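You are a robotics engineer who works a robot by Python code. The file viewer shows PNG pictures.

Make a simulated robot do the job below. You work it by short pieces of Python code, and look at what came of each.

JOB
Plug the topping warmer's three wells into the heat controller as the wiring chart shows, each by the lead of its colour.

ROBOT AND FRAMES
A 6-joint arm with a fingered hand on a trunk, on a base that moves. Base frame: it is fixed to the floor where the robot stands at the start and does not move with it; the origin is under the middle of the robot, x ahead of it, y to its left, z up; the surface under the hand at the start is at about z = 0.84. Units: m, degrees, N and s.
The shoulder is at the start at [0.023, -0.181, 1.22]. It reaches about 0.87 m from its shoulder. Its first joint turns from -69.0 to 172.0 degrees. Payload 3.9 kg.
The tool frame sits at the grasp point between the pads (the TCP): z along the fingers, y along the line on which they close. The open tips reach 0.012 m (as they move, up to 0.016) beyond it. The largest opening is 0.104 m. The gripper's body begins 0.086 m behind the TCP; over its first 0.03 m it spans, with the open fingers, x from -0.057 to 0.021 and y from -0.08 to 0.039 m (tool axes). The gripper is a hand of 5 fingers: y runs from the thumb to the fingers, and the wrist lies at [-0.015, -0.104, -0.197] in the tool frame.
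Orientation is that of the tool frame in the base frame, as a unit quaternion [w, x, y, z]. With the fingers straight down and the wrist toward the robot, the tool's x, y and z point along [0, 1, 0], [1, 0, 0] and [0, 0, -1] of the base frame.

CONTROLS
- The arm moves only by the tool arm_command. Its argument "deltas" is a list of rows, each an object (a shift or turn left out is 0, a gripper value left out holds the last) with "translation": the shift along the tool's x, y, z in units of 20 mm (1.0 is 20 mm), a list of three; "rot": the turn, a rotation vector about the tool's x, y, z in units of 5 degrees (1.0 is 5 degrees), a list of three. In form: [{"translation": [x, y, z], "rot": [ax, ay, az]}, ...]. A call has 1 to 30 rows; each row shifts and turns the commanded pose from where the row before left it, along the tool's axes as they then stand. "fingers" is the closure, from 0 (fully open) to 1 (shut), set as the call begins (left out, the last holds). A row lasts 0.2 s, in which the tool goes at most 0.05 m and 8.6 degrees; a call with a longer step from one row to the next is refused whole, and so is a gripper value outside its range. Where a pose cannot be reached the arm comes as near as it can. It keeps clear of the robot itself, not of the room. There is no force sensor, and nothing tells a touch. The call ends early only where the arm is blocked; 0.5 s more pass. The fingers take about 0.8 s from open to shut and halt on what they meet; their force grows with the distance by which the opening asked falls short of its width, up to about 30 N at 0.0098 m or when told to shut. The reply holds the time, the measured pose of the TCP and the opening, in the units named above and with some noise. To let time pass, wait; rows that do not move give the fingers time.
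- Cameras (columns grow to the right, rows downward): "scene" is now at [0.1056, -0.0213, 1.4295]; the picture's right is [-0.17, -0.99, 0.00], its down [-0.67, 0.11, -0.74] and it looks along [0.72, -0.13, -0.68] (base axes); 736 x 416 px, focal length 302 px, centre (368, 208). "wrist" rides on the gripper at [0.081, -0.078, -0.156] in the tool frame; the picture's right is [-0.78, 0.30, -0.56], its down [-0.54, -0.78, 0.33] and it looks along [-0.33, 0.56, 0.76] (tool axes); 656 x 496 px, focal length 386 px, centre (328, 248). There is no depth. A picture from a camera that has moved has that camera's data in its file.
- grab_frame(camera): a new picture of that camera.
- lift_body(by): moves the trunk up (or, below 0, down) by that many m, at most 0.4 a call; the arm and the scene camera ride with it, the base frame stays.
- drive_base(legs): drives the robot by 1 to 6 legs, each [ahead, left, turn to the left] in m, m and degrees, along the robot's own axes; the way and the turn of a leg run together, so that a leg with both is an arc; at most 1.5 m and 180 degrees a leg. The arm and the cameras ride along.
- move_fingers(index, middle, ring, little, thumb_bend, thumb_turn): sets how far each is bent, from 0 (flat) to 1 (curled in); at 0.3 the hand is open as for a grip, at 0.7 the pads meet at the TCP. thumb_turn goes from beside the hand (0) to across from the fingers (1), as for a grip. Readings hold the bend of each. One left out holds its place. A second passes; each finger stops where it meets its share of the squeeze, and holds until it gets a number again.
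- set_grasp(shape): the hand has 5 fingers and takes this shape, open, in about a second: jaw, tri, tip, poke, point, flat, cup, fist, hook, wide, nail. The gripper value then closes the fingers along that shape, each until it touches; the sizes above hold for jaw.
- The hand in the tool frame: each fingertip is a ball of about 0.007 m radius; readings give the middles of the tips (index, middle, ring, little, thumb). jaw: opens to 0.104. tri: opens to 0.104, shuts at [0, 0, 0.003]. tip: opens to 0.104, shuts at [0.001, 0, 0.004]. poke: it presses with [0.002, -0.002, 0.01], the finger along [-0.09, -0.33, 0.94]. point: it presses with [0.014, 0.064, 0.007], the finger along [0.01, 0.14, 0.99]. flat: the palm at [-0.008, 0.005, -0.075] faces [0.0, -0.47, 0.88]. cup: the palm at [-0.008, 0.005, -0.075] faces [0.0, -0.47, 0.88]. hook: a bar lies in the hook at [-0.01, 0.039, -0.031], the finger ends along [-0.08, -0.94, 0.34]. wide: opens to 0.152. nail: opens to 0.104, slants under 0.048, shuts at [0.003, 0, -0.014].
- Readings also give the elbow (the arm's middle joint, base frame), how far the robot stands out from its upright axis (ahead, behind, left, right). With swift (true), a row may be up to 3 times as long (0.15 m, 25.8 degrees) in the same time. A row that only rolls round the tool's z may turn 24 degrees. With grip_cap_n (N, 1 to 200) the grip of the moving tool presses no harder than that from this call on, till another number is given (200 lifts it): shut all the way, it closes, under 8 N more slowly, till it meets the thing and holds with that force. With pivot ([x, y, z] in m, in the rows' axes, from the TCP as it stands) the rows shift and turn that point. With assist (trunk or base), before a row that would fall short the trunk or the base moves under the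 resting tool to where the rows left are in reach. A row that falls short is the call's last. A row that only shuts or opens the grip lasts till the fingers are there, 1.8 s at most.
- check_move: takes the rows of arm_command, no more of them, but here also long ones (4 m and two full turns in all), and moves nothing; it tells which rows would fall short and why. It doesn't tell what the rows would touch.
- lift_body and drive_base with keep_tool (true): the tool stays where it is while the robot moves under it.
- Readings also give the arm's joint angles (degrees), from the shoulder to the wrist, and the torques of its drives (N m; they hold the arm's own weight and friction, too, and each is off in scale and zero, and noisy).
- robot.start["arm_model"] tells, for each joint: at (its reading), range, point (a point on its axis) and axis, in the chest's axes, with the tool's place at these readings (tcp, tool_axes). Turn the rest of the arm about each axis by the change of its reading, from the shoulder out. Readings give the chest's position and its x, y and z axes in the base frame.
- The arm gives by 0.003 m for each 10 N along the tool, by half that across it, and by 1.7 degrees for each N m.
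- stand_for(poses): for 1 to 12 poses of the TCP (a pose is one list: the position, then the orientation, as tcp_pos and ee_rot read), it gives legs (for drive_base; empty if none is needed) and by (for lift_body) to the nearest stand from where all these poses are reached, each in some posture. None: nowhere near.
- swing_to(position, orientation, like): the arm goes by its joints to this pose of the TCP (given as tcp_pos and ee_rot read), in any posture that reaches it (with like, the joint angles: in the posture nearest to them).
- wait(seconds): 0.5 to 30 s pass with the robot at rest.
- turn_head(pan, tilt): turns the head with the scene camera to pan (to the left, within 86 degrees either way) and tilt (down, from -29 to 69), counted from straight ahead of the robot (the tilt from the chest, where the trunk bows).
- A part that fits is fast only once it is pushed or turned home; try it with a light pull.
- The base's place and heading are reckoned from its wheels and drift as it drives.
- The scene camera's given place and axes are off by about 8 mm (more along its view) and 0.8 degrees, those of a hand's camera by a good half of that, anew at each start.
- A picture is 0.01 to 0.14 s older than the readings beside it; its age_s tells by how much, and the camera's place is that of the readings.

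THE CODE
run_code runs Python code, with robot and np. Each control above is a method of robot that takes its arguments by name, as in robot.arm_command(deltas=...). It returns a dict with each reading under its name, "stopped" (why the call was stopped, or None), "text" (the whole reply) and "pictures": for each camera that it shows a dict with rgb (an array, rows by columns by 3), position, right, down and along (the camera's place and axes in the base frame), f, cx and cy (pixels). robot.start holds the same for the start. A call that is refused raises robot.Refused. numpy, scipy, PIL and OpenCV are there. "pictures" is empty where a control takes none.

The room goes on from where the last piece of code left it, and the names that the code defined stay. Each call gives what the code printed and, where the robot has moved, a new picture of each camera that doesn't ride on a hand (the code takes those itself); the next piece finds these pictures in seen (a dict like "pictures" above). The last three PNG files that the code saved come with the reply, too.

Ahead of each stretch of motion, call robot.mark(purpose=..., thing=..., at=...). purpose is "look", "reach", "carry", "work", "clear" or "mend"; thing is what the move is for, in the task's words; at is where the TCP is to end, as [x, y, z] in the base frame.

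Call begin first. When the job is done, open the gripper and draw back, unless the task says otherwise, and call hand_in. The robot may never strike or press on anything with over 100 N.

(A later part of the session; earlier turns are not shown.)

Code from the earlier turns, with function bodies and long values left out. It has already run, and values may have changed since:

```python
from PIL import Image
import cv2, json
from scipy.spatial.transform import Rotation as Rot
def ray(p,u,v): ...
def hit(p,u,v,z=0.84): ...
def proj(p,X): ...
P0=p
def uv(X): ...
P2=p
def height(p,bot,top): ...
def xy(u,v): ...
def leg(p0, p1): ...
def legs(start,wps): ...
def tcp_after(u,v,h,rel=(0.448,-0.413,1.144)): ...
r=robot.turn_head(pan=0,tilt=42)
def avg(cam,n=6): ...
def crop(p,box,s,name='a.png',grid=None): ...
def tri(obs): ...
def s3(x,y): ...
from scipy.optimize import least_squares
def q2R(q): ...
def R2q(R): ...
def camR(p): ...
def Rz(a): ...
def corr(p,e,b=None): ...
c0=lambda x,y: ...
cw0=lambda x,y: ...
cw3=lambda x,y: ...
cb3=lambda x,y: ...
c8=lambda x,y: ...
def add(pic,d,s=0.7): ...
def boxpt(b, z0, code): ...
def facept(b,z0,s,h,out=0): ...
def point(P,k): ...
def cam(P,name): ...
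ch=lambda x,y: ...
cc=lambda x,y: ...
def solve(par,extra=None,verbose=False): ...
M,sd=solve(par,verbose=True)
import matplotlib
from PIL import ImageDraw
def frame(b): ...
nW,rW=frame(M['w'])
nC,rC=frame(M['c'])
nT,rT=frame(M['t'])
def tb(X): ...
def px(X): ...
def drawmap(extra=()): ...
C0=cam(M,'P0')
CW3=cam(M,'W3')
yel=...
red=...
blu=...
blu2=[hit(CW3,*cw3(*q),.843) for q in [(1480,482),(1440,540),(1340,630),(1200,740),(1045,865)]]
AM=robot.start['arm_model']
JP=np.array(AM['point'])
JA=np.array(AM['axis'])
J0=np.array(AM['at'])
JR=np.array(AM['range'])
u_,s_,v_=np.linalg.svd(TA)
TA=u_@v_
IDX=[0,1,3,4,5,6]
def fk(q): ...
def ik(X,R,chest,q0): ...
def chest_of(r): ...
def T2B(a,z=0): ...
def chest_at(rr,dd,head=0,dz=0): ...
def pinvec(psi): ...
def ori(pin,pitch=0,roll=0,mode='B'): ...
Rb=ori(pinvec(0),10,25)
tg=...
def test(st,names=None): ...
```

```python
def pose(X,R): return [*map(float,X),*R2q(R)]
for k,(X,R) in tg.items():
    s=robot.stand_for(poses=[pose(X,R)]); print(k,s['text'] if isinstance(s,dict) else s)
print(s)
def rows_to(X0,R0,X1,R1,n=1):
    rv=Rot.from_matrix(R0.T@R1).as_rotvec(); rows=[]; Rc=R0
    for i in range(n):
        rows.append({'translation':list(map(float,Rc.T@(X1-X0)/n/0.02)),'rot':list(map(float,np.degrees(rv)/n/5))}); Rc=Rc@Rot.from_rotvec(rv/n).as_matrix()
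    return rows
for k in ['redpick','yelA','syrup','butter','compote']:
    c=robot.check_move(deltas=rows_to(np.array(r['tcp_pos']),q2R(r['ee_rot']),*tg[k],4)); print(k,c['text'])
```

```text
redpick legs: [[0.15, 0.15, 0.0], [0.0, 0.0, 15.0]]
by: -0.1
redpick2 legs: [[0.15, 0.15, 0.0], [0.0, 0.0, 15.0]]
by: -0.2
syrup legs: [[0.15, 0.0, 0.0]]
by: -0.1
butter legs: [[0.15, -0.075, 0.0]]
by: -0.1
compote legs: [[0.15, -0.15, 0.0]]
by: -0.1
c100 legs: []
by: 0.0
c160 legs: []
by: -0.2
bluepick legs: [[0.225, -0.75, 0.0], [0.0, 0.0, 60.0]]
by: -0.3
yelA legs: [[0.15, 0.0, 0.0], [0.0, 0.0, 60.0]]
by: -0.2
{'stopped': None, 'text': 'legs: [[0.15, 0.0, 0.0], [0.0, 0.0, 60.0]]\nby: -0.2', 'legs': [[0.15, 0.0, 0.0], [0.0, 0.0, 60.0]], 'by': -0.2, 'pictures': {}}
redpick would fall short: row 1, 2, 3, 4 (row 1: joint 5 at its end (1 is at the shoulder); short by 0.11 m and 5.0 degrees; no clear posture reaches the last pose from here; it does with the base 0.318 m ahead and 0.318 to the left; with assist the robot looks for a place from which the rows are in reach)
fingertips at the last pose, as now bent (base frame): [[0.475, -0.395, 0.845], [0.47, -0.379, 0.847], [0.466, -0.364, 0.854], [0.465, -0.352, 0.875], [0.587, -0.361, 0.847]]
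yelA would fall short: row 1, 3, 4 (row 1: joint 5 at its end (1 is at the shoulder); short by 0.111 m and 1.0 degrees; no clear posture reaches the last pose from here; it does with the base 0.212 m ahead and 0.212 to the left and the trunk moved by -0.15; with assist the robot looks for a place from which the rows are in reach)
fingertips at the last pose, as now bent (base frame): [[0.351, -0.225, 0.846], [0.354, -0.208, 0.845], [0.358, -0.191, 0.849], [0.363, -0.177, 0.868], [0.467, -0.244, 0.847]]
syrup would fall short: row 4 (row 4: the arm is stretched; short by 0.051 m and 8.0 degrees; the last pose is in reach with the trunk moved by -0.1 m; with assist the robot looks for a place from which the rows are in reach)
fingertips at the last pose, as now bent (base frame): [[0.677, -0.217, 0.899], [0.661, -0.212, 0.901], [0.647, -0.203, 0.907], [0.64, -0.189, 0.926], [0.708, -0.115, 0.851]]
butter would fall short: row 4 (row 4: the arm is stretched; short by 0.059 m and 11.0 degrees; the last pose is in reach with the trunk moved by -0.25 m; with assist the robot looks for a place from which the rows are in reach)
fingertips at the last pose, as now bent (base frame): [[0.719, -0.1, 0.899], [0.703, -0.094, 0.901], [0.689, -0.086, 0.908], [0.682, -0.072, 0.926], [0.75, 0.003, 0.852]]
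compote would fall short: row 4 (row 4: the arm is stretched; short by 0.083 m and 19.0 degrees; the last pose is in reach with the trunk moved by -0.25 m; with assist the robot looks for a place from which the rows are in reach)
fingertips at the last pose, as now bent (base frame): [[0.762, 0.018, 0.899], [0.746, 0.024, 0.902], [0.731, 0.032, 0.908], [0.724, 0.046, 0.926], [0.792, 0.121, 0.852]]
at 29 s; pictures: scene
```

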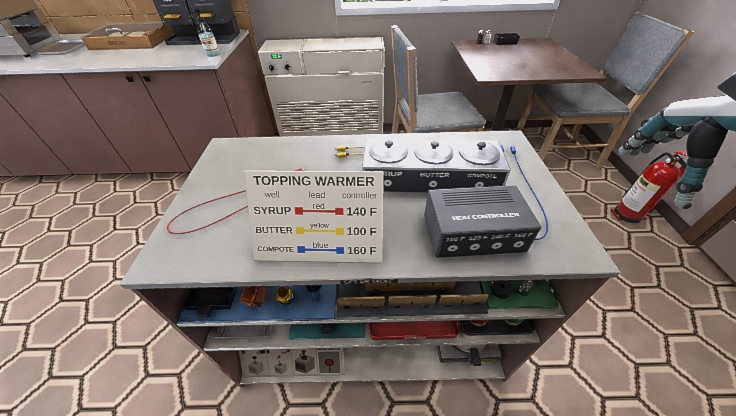

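```python
import re,time
X0=np.array(r['tcp_pos']); R0=q2R(r['ee_rot']); bx,by_,bh=r['robot x, y, heading']; Rb=Rz(bh)
def probe(x,z):
    X=np.array([bx,by_,0])+Rb@np.array([x+0.104,-0.18-0.015,z-0.197])
    t=robot.check_move(deltas=rows_to(X0,R0,X,R0,1))['text']
    if 'would fall short' not in t: return 0.0
    if 'with the base' in t or 'lean' in t: return None
    m=re.search(r'trunk moved by (-?[\d.]+)',t); return float(m.group(1)) if m else ('?',t)
t0=time.time()
for z in (1.05,0.9):
    print(z,[(round(x,2),probe(x,z)) for x in np.arange(0.58,0.90,0.02)],time.time()-t0)
def overlay(p,pts,name,s=2,rad=None):
    im=Image.fromarray(p['rgb']).resize((p['rgb'].shape[1]*s,p['rgb'].shape[0]*s),Image.BICUBIC); D=ImageDraw.Draw(im)
    for i,X in enumerate(pts):
        u,v=proj(p,X)*s; z=(X-p['position'])@p['along']
        if z<0.02: continue
        rr=p['f']*s*(rad[i] if rad is not None else 0)/z+1; D.ellipse([u-rr,v-rr,u+rr,v+rr],outline='red')
    im.save(name)
cp,cR=chest_of(robot.start); pts=(cR@fk(robot.start['joint angles'])[2].T).T+cp
ap=[pts[3],pts[4],(pts[4]+pts[5])/2,pts[5],pts[6]]
overlay(corr(P2,M['es']),ap,'a.png',2,[.05,.045,.03,.05,.04])
overlay(corr(P0,M['es']),ap,'b.png',2,[.05,.045,.03,.05,.04])
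```

```text
1.05 [(np.float64(0.58), 0.0), (np.float64(0.6), 0.0), (np.float64(0.62), 0.0), (np.float64(0.64), 0.0), (np.float64(0.66), -0.15), (np.float64(0.68), -0.2), (np.float64(0.7), -0.25), (np.float64(0.72), -0.2), (np.float64(0.74), -0.3), (np.float64(0.76), None), (np.float64(0.78), None), (np.float64(0.8), None), (np.float64(0.82), None), (np.float64(0.84), None), (np.float64(0.86), None), (np.float64(0.88), None), (np.float64(0.9), None)] 3.043405294418335
0.9 [(np.float64(0.58), 0.0), (np.float64(0.6), -0.1), (np.float64(0.62), -0.15), (np.float64(0.64), -0.15), (np.float64(0.66), -0.2), (np.float64(0.68), -0.2), (np.float64(0.7), -0.25), (np.float64(0.72), -0.3), (np.float64(0.74), -0.25), (np.float64(0.76), -0.3), (np.float64(0.78), None), (np.float64(0.8), None), (np.float64(0.82), None), (np.float64(0.84), None), (np.float64(0.86), None), (np.float64(0.88), None), (np.float64(0.9), None)] 6.323038339614868
at 29 s; pictures: scene, a.png, b.png
```

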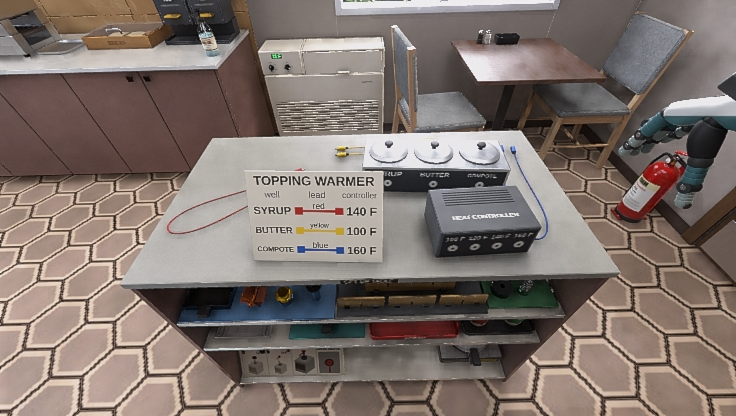

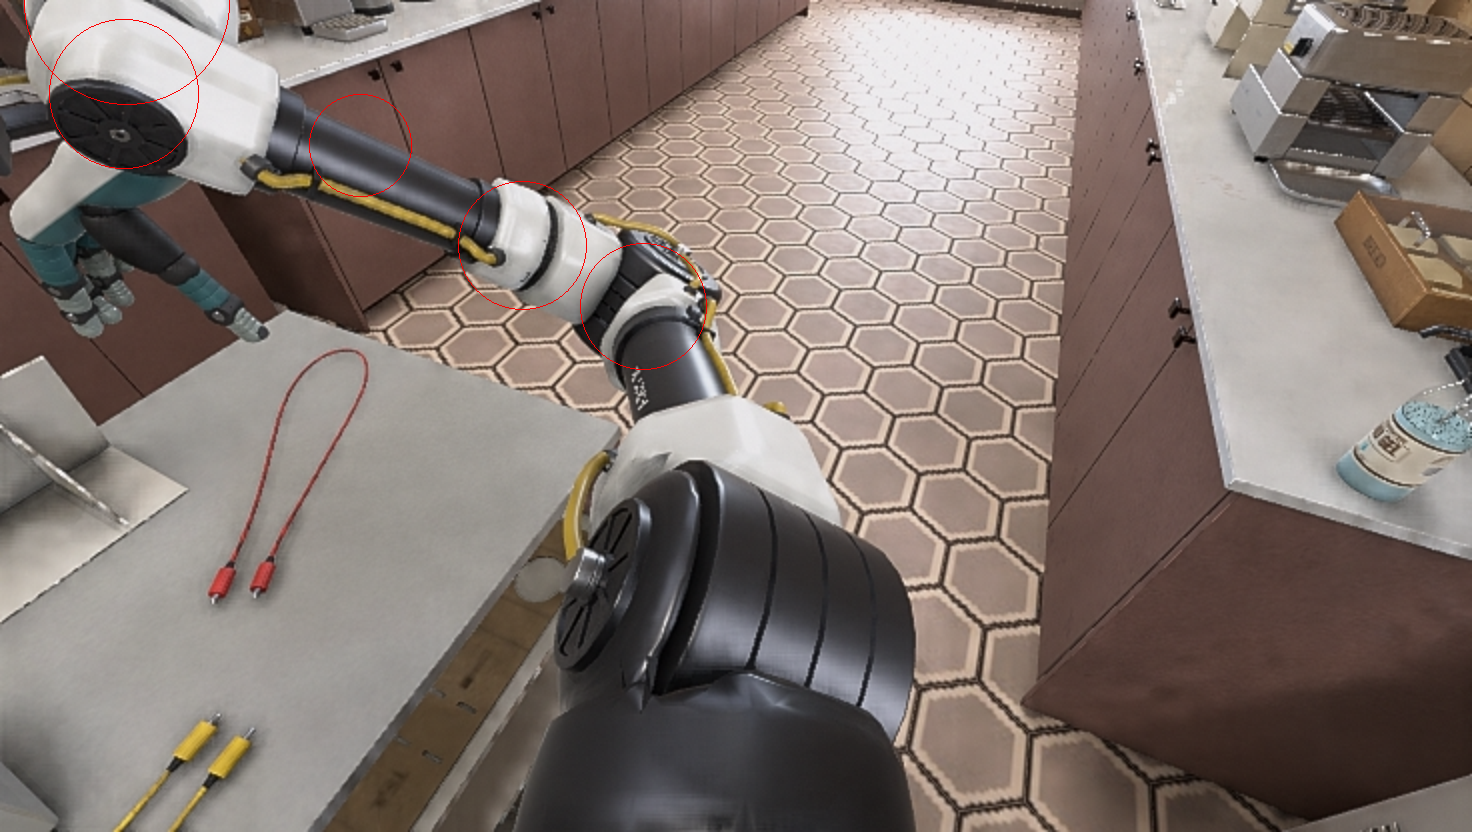

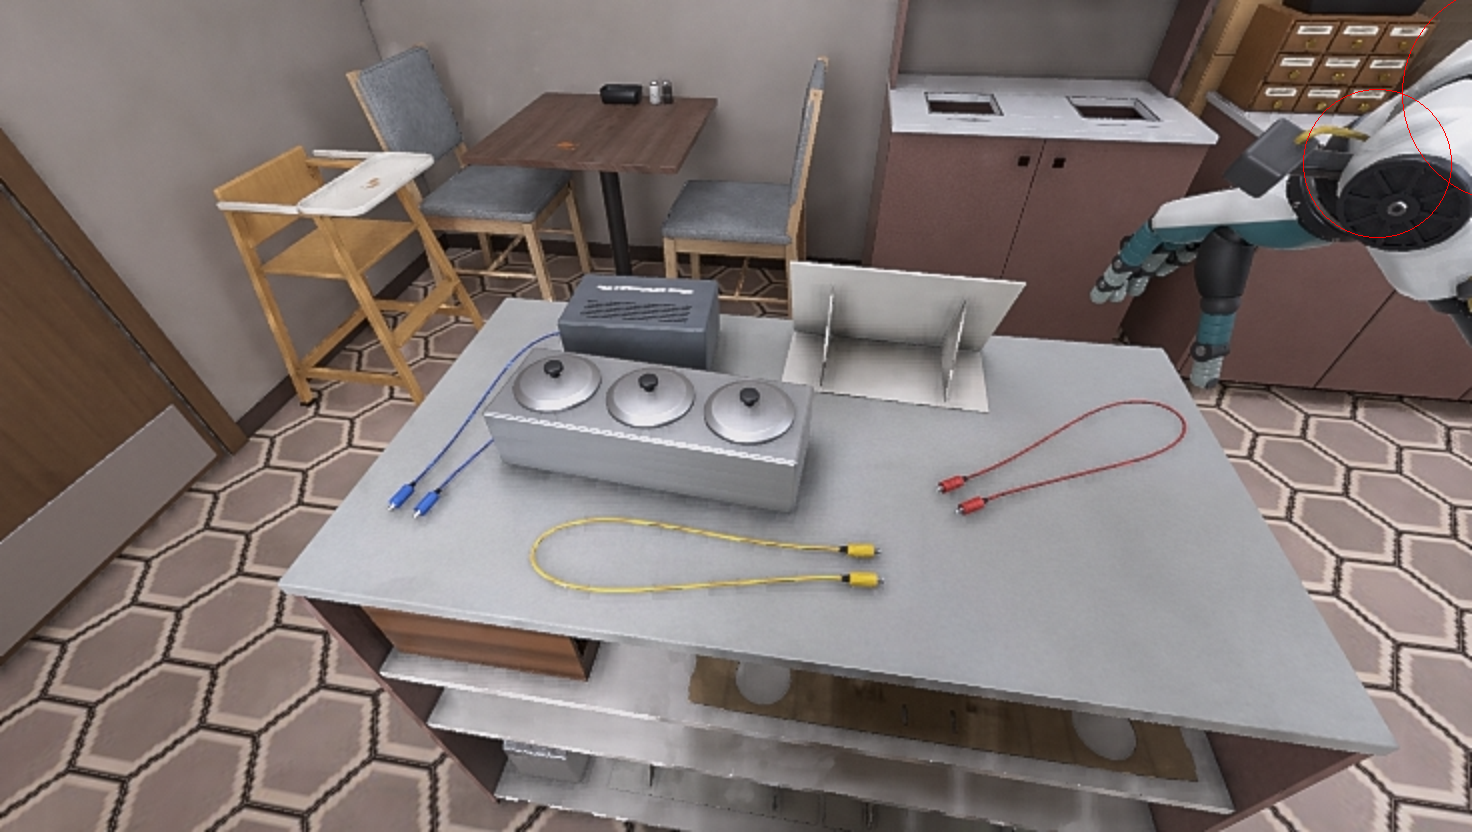

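```python
def sd_box(X,b,z0):
    n,rt=frame(b); c=np.array([b[0],b[1],z0+b[5]/2])-n*b[4]/2
    d=np.abs((X-c)@np.array([n,rt,[0,0,1]]).T)-np.array([b[4],b[3],b[5]])/2
    return np.linalg.norm(np.maximum(d,0),axis=1)+np.minimum(d.max(1),0)
def sd_quad(X,a,b,c):
    e1=b-a;e2=c-a;l1=np.linalg.norm(e1);e1=e1/l1;e2=e2-e1*(e2@e1);l2=np.linalg.norm(e2);e2/=l2
    d=X-a; s=np.clip(d@e1,0,l1);t=np.clip(d@e2,0,l2); return np.linalg.norm(d-np.outer(s,e1)-np.outer(t,e2),axis=1)
def sd_all(X,M_=None):
    m=M_ or M; z=m['z'][0]; o={}
    o['table']=sd_box(X,[*m['t'],0.84],z-0.84); o['warmer']=sd_box(X,m['w'],z); o['ctrl']=sd_box(X,m['c'],z)
    o['chart']=sd_quad(X,point(m,'chFL'),point(m,'chFR'),point(m,'chTL'))-0.003
    g=[]
    for i in range(3):
        k=point(m,'k%d'%i); d=X-k; rad=np.linalg.norm(d[:,:2],axis=1)
        g.append(np.linalg.norm(d+np.array([0,0,0.007]),axis=1)-0.013)
        top=z+m['w'][5]+np.interp(rad,[0,0.04,0.054],[0.016,0.010,0.003])
        g.append(np.hypot(np.maximum(rad-0.054,0),np.maximum(X[:,2]-top,0))+np.where(rad<0.054,np.minimum(X[:,2]-top,0),0))
    o['lids']=np.min(g,0); return o
def armspheres(pts,R):
    S=[];n=[]
    for t in np.linspace(0.3,1,5): S.append([*(pts[1]+(pts[3]-pts[1])*t),0.045 if t<1 else 0.058]); n.append('upper')
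    for t in np.linspace(0.12,0.88,9): S.append([*(pts[3]+(pts[5]-pts[3])*t),0.042 if t<0.35 or t>0.75 else 0.034]); n.append('fore')
    fa=(pts[5]-pts[3])/np.linalg.norm(pts[5]-pts[3]); ha=R@np.array([0,.6,.8]); ax=np.cross(fa,ha); ax/=np.linalg.norm(ax)+1e-9
    for s in(-0.025,0,0.025): S.append([*(pts[5]+ax*s),0.045]); n.append('wrist')
    S.append([*pts[6],0.042]); n.append('wrist')
    return np.array(S),n
def clear(S,n):
    o=sd_all(S[:,:3]); best=(9,)
    for k,d in o.items():
        d=d-S[:,3]; i=d.argmin()
        if d[i]<best[0]: best=(round(float(d[i]),3),k,n[i])
    return best
def evalst(st,names,seeds={},pr=False):
    sc=[]
    for k in names:
        X,R=tg[k]; q,e,pts=ik(X,R,chest_at(*st),seeds.get(k,[30,30,0,60,40,-60,0])); 
        if e<1: seeds[k]=q
        c=clear(*armspheres(pts,R)); mg=np.minimum(q-JR[:,0],JR[:,1]-q)[IDX]; mg[2]=min(mg[2],q[3]-10)
        sc.append(-1-e/100 if e>1 else min(c[0]/0.03,mg.min()/15,(abs(q[5])-10)/15))
        if pr: print(' %-9s e=%5.1f'%(k,e),q.round(0),c)
    return min(sc)
tg['c140']=(point(M,'cs2')+nC*.04,ori(-nC,10,20))
tg['bluepick1']=(point(M,'b1'),ori(pinvec(5),10))
def search(names,rs,ds,hs,dzs):
    out=[]
    for a in rs:
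        for d in ds:
            for h in hs:
                for dz in dzs: out.append((evalst((a,d,h,dz),names),(round(float(a),2),d,h,dz)))
    out.sort(reverse=True); print(names,[(round(float(s),2),st) for s,st in out[:6]]); evalst(out[0][1],names,pr=True); return out
t0=time.time()
o1=search(['redpick','redpick2','syrup'],[-0.2,-0.1,0,0.1],[-0.31],[0,20,40,60],[0.03,0.11]); print(time.time()-t0)
o2=search(['yelA'],[-0.2,-0.1,0,0.1],[-0.31],[40,60,80],[-0.05,0.03,0.11]); print(time.time()-t0)
```

```text
['redpick', 'redpick2', 'syrup'] [(-0.27, (-0.1, -0.31, 20, 0.11)), (-0.33, (0.0, -0.31, 40, 0.11)), (-0.6, (-0.2, -0.31, 20, 0.11)), (-0.73, (-0.2, -0.31, 0, 0.03)), (-1.01, (0.1, -0.31, 40, 0.03)), (-1.02, (0.0, -0.31, 20, 0.03))]
 redpick   e=  0.0 [ 38. -11.   0.  51. -17. -49.  -3.] (-0.008, 'chart', 'fore')
 redpick2  e=  0.0 [ 50. -10.   0.  30. -19. -40.   2.] (0.016, 'chart', 'fore')
 syrup     e=  0.0 [ 11.  42.   0.  78. 102. -67. -88.] (0.016, 'ctrl', 'wrist')
4.064133405685425
['yelA'] [(1.83, (0.1, -0.31, 80, 0.03)), (1.83, (0.0, -0.31, 80, 0.11)), (1.67, (0.1, -0.31, 80, 0.11)), (1.13, (0.0, -0.31, 60, 0.11)), (1.1, (-0.1, -0.31, 60, -0.05)), (1.07, (-0.1, -0.31, 60, 0.11))]
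 yelA      e=  0.0 [ -0.  63.   0.  64.  32. -57.  68.] (0.055, 'warmer', 'wrist')
5.944863319396973
at 29 s; pictures: none, as the robot has not moved
```

```python
t0=time.time()
o1=search(['redpick','redpick2'],[-0.3,-0.2,-0.1,0,0.1,0.2],[-0.31],[20,40,60,80,100],[0.03,0.12]); print(time.time()-t0)
o1=search(['redpick','redpick2','syrup','yelA'],[-0.1,-0.05,0,0.05,0.1,0.15,0.2],[-0.31],[40,50,60,70,80,90],[0.06,0.12]); print(time.time()-t0)
o1=search(['syrup','butter','c100','c140'],[-0.1,0,0.1,0.2,0.3,0.4],[-0.31],[0,20,40,60,80],[0.06,0.12]); print(time.time()-t0)
o1=search(['bluepick','bluepick1','compote','c160'],[0.3,0.4,0.5,0.6],[-0.31],[20,40,60,80],[0.0,0.06,0.12]); print(time.time()-t0)
o1=search(['bluepick','bluepick1','compote','c160'],[0.87],[-0.1,0,0.1,0.2,0.3],[60,80,100,120],[0.0,0.12]); print(time.time()-t0)
```

```text
['redpick', 'redpick2'] [(0.87, (0.2, -0.31, 100, 0.12)), (0.87, (0.0, -0.31, 80, 0.12)), (0.87, (-0.2, -0.31, 60, 0.12)), (0.13, (0.2, -0.31, 80, 0.12)), (-0.03, (0.1, -0.31, 80, 0.12)), (-0.17, (-0.1, -0.31, 20, 0.12))]
 redpick   e=  0.0 [-11.  55.   0.  69.  18. -55.  70.] (0.026, 'chart', 'wrist')
 redpick2  e=  0.0 [  3.  52.   0.  54.  17. -51.  58.] (0.036, 'chart', 'fore')
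6.981375694274902
['redpick', 'redpick2', 'syrup', 'yelA'] [(-1.08, (0.0, -0.31, 40, 0.06)), (-1.1, (-0.1, -0.31, 40, 0.12)), (-1.16, (0.1, -0.31, 50, 0.06)), (-1.17, (0.15, -0.31, 70, 0.12)), (-1.21, (0.2, -0.31, 80, 0.12)), (-1.21, (0.05, -0.31, 50, 0.12))]
 redpick   e=  0.0 [ 35.  -0.   0.  66. -16. -63.   9.] (-0.024, 'chart', 'fore')
 redpick2  e=  0.0 [ 43.   0.   0.  51. -16. -57.  11.] (-0.017, 'chart', 'fore')
 syrup     e=  0.0 [-61. 100.   0. 103.  62.  36.  -4.] (0.023, 'ctrl', 'wrist')
 yelA      e=  8.0 [ 64.  15.   0.   8. -14. -36.  35.] (0.052, 'warmer', 'wrist')
22.84630036354065
['syrup', 'butter', 'c100', 'c140'] [(0.6, (0.4, -0.31, 60, 0.12)), (0.53, (0.3, -0.31, 40, 0.12)), (0.47, (0.2, -0.31, 20, 0.12)), (0.44, (0.2, -0.31, 20, 0.06)), (0.43, (0.2, -0.31, 0, 0.12)), (0.39, (0.4, -0.31, 40, 0.12))]
 syrup     e=  0.0 [ 14.  26.   0.  62. -95.  31. 101.] (0.026, 'warmer', 'wrist')
 butter    e=  0.0 [-11.  39.   0. 101.  59. -25. -35.] (0.018, 'ctrl', 'wrist')
 c100      e=  0.0 [-28.   3.   0. 128.  28. -45. -42.] (0.04, 'ctrl', 'wrist')
 c140      e=  0.0 [-47.  24.   0. 132.  31. -23. -30.] (0.047, 'ctrl', 'wrist')
34.325316429138184
['bluepick', 'bluepick1', 'compote', 'c160'] [(1.07, (0.6, -0.31, 60, 0.06)), (0.22, (0.5, -0.31, 60, 0.06)), (0.07, (0.6, -0.31, 60, 0.0)), (-1.03, (0.5, -0.31, 40, 0.0)), (-1.06, (0.5, -0.31, 60, 0.12)), (-1.07, (0.5, -0.31, 80, 0.12))]
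 bluepick  e=  0.0 [ 35.  47.   0.  46.  67. -62. -67.] (0.12, 'table', 'wrist')
 bluepick1 e=  0.0 [ 47.  42.   0.  32.  59. -61. -72.] (0.119, 'warmer', 'wrist')
 compote   e=  0.0 [  1.  30.   0. 104.  44. -40. -25.] (0.046, 'ctrl', 'wrist')
 c160      e=  0.0 [-17.  -4.   0. 133.  21. -60. -39.] (0.077, 'ctrl', 'wrist')
43.87766075134277
['bluepick', 'bluepick1', 'compote', 'c160'] [(0.22, (0.87, -0.1, 100, 0.12)), (-1.13, (0.87, 0.2, 120, 0.12)), (-1.23, (0.87, 0.1, 120, 0.12)), (-1.31, (0.87, 0, 100, 0.12)), (-1.38, (0.87, -0.1, 80, 0.12)), (-1.4, (0.87, 0.3, 120, 0.12))]
 bluepick  e=  0.0 [-43.  69.   0.  84.  12. -13.  62.] (0.12, 'table', 'wrist')
 bluepick1 e=  0.0 [-27.  63.   0.  82.  36. -24.  28.] (0.119, 'warmer', 'wrist')
 compote   e=  0.0 [ -1.  21.   0.  88. -21. -30.  39.] (0.046, 'ctrl', 'wrist')
 c160      e=  0.0 [  0. -12.   0.  95. -34. -38.  15.] (0.077, 'ctrl', 'wrist')
51.76521968841553
at 29 s; pictures: none, as the robot has not moved
```

```python
JAn=np.array([a/np.linalg.norm(a) if np.linalg.norm(a)>0 else a for a in JA]); KK=[np.array([[0,-a[2],a[1]],[a[2],0,-a[0]],[-a[1],a[0],0]]) for a in JAn]; KK2=[k@k for k in KK]; I3=np.eye(3); TCP0=np.array(AM['tcp'])
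def fkj(q):
    R=I3; t=np.zeros(3); pts=np.zeros((7,3)); ax=np.zeros((7,3)); th=np.radians(q-J0)
    for i in range(7):
        pts[i]=R@JP[i]+t; ax[i]=R@JAn[i]
        if i==2: continue
        Ri=I3+np.sin(th[i])*KK[i]+(1-np.cos(th[i]))*KK2[i]; t=t+R@(JP[i]-Ri@JP[i]); R=R@Ri
    return R@TCP0+t,R@TA,pts,ax
def ik(X,R,chest,q0,it=40):
    cp,cR=chest; Xc=cR.T@(X-cp); Rc=cR.T@R; q=np.array(q0,float)
    for k in range(it):
        t,Q,pts,ax=fkj(q); e=np.r_[Xc-t,0.2*cv2.Rodrigues(Rc@Q.T)[0].ravel()]; ne=np.linalg.norm(e)
        if ne<1e-4: break
        Jm=np.vstack([np.cross(ax[IDX],t-pts[IDX]).T,0.2*ax[IDX].T])
        dq=np.linalg.solve(Jm.T@Jm+(1e-5+0.02*ne*ne*10)*np.eye(6),Jm.T@e); dq*=min(1,0.5/np.abs(dq).max())
        q[IDX]=np.clip(q[IDX]+np.degrees(dq),JR[IDX,0],JR[IDX,1])
    return q,ne*1000,(cR@pts.T).T+cp
def evalst(st,names,pr=False):
    sc=[]
    for k in names:
        X,R=tg[k]
        for sdq in ([10,40,0,70,40,-55,-20],[10,20,0,70,-20,-55,40]):
            q,e,pts=ik(X,R,chest_at(*st),sdq)
            if e<1 and q[5]<0: break
        c=clear(*armspheres(pts,R)); mg=np.minimum(q-JR[:,0],JR[:,1]-q)[IDX]; mg[2]=min(mg[2],q[3]-10)
        sc.append(-1-e/100 if e>1 else min(c[0]/0.02,mg.min()/15,(-q[5]-10)/15))
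        if pr: print(' %-9s e=%5.1f'%(k,e),q.round(0),c)
        elif sc[-1]<0: break
    return min(sc)
t0=time.time()
o=search(['bluepick1','bluepick','compote','c160'],[0.52,0.56,0.6,0.64],[-0.31],[50,55,60,65,70,75],[0.0,0.04,0.08,0.12]); print(time.time()-t0)
o=search(['redpick','redpick2','syrup'],np.arange(-0.1,0.45,0.05),[-0.31],range(20,111,10),[0.12]); print(time.time()-t0)
o=search(['yelA','butter'],np.arange(-0.1,0.45,0.05),[-0.31],range(20,111,10),[0.04,0.12]); print(time.time()-t0)
```

```text
['bluepick1', 'bluepick', 'compote', 'c160'] [(1.07, (0.64, -0.31, 70, 0.08)), (0.87, (0.6, -0.31, 65, 0.08)), (0.81, (0.64, -0.31, 60, 0.04)), (0.78, (0.64, -0.31, 65, 0.04)), (0.71, (0.6, -0.31, 55, 0.04)), (0.69, (0.56, -0.31, 60, 0.08))]
 bluepick1 e=  0.0 [ 38.  50.   0.  33.  69. -56. -70.] (0.119, 'warmer', 'wrist')
 bluepick  e=  0.0 [ 22.  55.   0.  47.  79. -54. -64.] (0.12, 'table', 'wrist')
 compote   e=  0.0 [ -6.  37.   0. 101.  37. -28. -11.] (0.046, 'ctrl', 'wrist')
 c160      e=  0.0 [-19.   3.   0. 128.  16. -49. -25.] (0.077, 'ctrl', 'wrist')
2.4268414974212646
['redpick', 'redpick2', 'syrup'] [(-0.05, (0.1, -0.31, 80, 0.12)), (-0.15, (0.15, -0.31, 80, 0.12)), (-0.15, (0.15, -0.31, 70, 0.12)), (-0.2, (0.0, -0.31, 70, 0.12)), (-0.25, (-0.1, -0.31, 20, 0.12)), (-0.3, (-0.1, -0.31, 60, 0.12))]
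 redpick   e=  0.0 [  5.  38.   0.  75.   4. -61.  49.] (-0.001, 'chart', 'fore')
 redpick2  e=  0.0 [ 15.  37.   0.  63.   4. -57.  43.] (0.002, 'chart', 'fore')
 syrup     e=162.1 [ -66.   77.    0.   78. -102.  -65.  172.] (0.019, 'ctrl', 'wrist')
5.389216899871826
['yelA', 'butter'] [(-0.05, (0.05, -0.31, 110, 0.12)), (-0.26, (-0.1, -0.31, 90, 0.12)), (-0.4, (-0.1, -0.31, 40, 0.04)), (-0.5, (0.0, -0.31, 50, 0.04)), (-0.55, (-0.05, -0.31, 60, 0.04)), (-0.75, (0.05, -0.31, 60, 0.04))]
 yelA      e=  0.0 [-65.  60.   0.  50.  42.  -9. 115.] (0.055, 'warmer', 'wrist')
 butter    e=179.9 [ -66.   25.    0.   50. -127.  -81.  172.] (-0.074, 'ctrl', 'wrist')
12.579131841659546
at 29 s; pictures: none, as the robot has not moved
```

```python
def goto_legs(r,wps):
    L=[];c=list(r['robot x, y, heading'])
    for a,d,h in wps:
        n=[*T2B((a,d))[:2],M['t'][2]+180+h]; n[2]=c[2]+((n[2]-c[2]+180)%360-180); L.append(leg(c,n)); c=n
    return L,c
def tcp_ride(r,c):
    b=r['robot x, y, heading']; return list(map(float,Rz(c[2]-b[2])@(np.array(r['tcp_pos'])-np.array([b[0],b[1],0]))+np.array([c[0],c[1],0])))
L,c=goto_legs(r,[(0.62,-0.315,65)]); print(L)
at=tcp_ride(r,c); at[2]+=0.07
robot.mark(purpose="reach", thing="blue lead", at=at)
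r=robot.lift_body(by=0.07); print(r['text'])
r=robot.drive_base(legs=L); print(r['text']); print(tb(r['robot x, y, heading']))
r=robot.turn_head(pan=-32,tilt=52)
P4=avg('scene'); W4=avg('wrist'); r4=r
Image.fromarray(P4['rgb']).resize((1472,832),Image.BICUBIC).save('a.png'); Image.fromarray(W4['rgb']).resize((1312,992),Image.BICUBIC).save('w.png')
```

```text
[[-0.2117788109207229, -0.6489338352937989, 65.98876562470284]]
time_s: 30.5
tcp_pos: [1.0526, 0.1101, 1.2131]
ee_rot: [-0.001, -0.597, 0.802, -0.001]
opening: 0.1036
shape: jaw
bend: [0.3, 0.3, 0.3, 0.3, 0.3, 0.97]
fingertips: [[0.0062, 0.058, 0.0028], [-0.0105, 0.0591, 0.0041], [-0.0279, 0.0596, -0.0001], [-0.0433, 0.0574, -0.0187], [-0.0004, -0.0592, 0.0017]]
joint angles: [37.5, 62.0, 0.0, 118.4, 64.8, -102.9, 25.5]
joint torques: [9.18, 9.43, 0.34, 1.19, -0.81, 0.64, 0.02]
elbow: [1.3741, 0.0767, 1.1824]
trunk travel left (down, up): [-0.395, 0.062]
robot x, y, heading: [1.3653, -0.4165, 163.3]
stands out: [0.524, 0.32, 0.284, 0.556]
chest position: [1.3888, -0.4176, 1.2907]
chest axes: [[-0.9583, 0.2855, -0.0122], [-0.2856, -0.9584, 0.0039], [-0.0106, 0.0072, 0.9999]]
head pan, tilt: [0.0, 41.9]
time_s: 36.2
tcp_pos: [0.7783, 0.1559, 1.215]
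ee_rot: [0.0, 0.94, -0.342, 0.002]
opening: 0.1036
shape: jaw
bend: [0.3, 0.3, 0.3, 0.3, 0.3, 0.97]
fingertips: [[0.0062, 0.058, 0.0028], [-0.0105, 0.0591, 0.0041], [-0.0279, 0.0596, -0.0001], [-0.0433, 0.0574, -0.0187], [-0.0004, -0.0592, 0.0017]]
joint angles: [37.8, 61.8, 0.0, 118.5, 64.8, -103.2, 25.5]
joint torques: [8.67, 10.46, 0.21, 0.91, -0.84, 0.76, 0.01]
elbow: [0.9355, 0.4391, 1.1854]
trunk travel left (down, up): [-0.394, 0.063]
robot x, y, heading: [1.3814, 0.237, -130.0]
stands out: [0.524, 0.322, 0.287, 0.555]
chest position: [1.3972, 0.2573, 1.2904]
chest axes: [[-0.6422, -0.7665, -0.0125], [0.7665, -0.6423, 0.0032], [-0.0105, -0.0076, 0.9999]]
head pan, tilt: [0.0, 41.9]
cut short: leg 1
[ 0.627 -0.309]
at 38 s; pictures: scene, a.png, w.png
```

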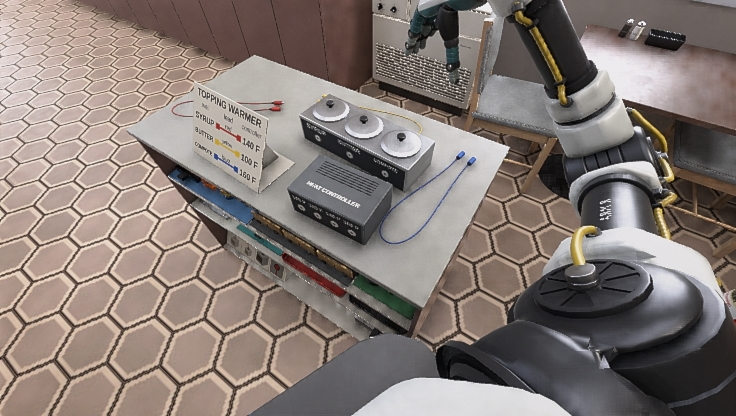

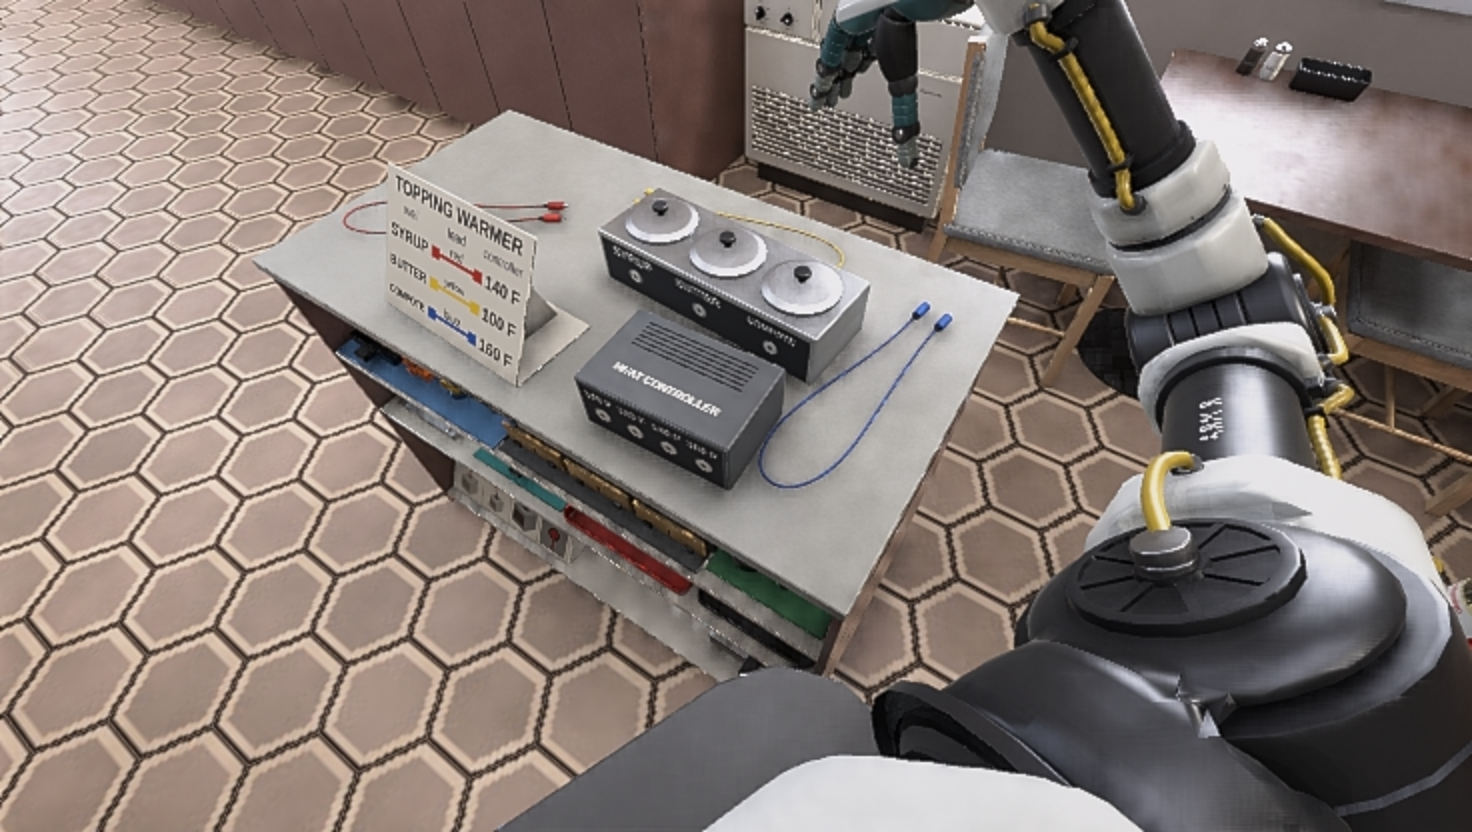

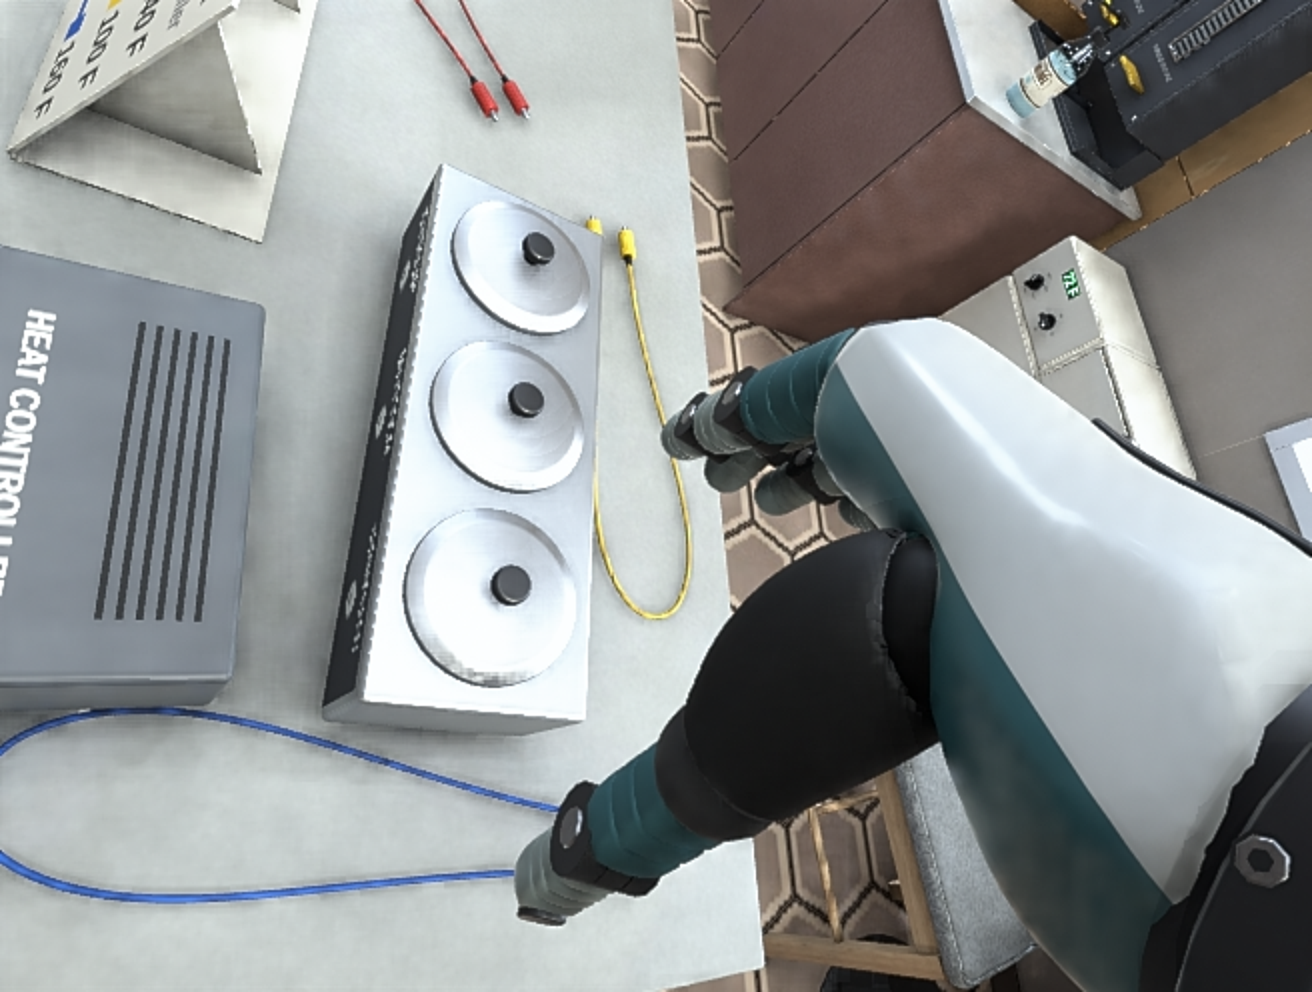

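```python
crop(P4,(240,70,520,260),6.5,'a.png')
crop(W4,(0,20,330,260),5.5,'b.png')
crop(W4,(0,240,400,496),4.5,'c.png')
```

```text
at 38 s; pictures: a.png, b.png, c.png
```

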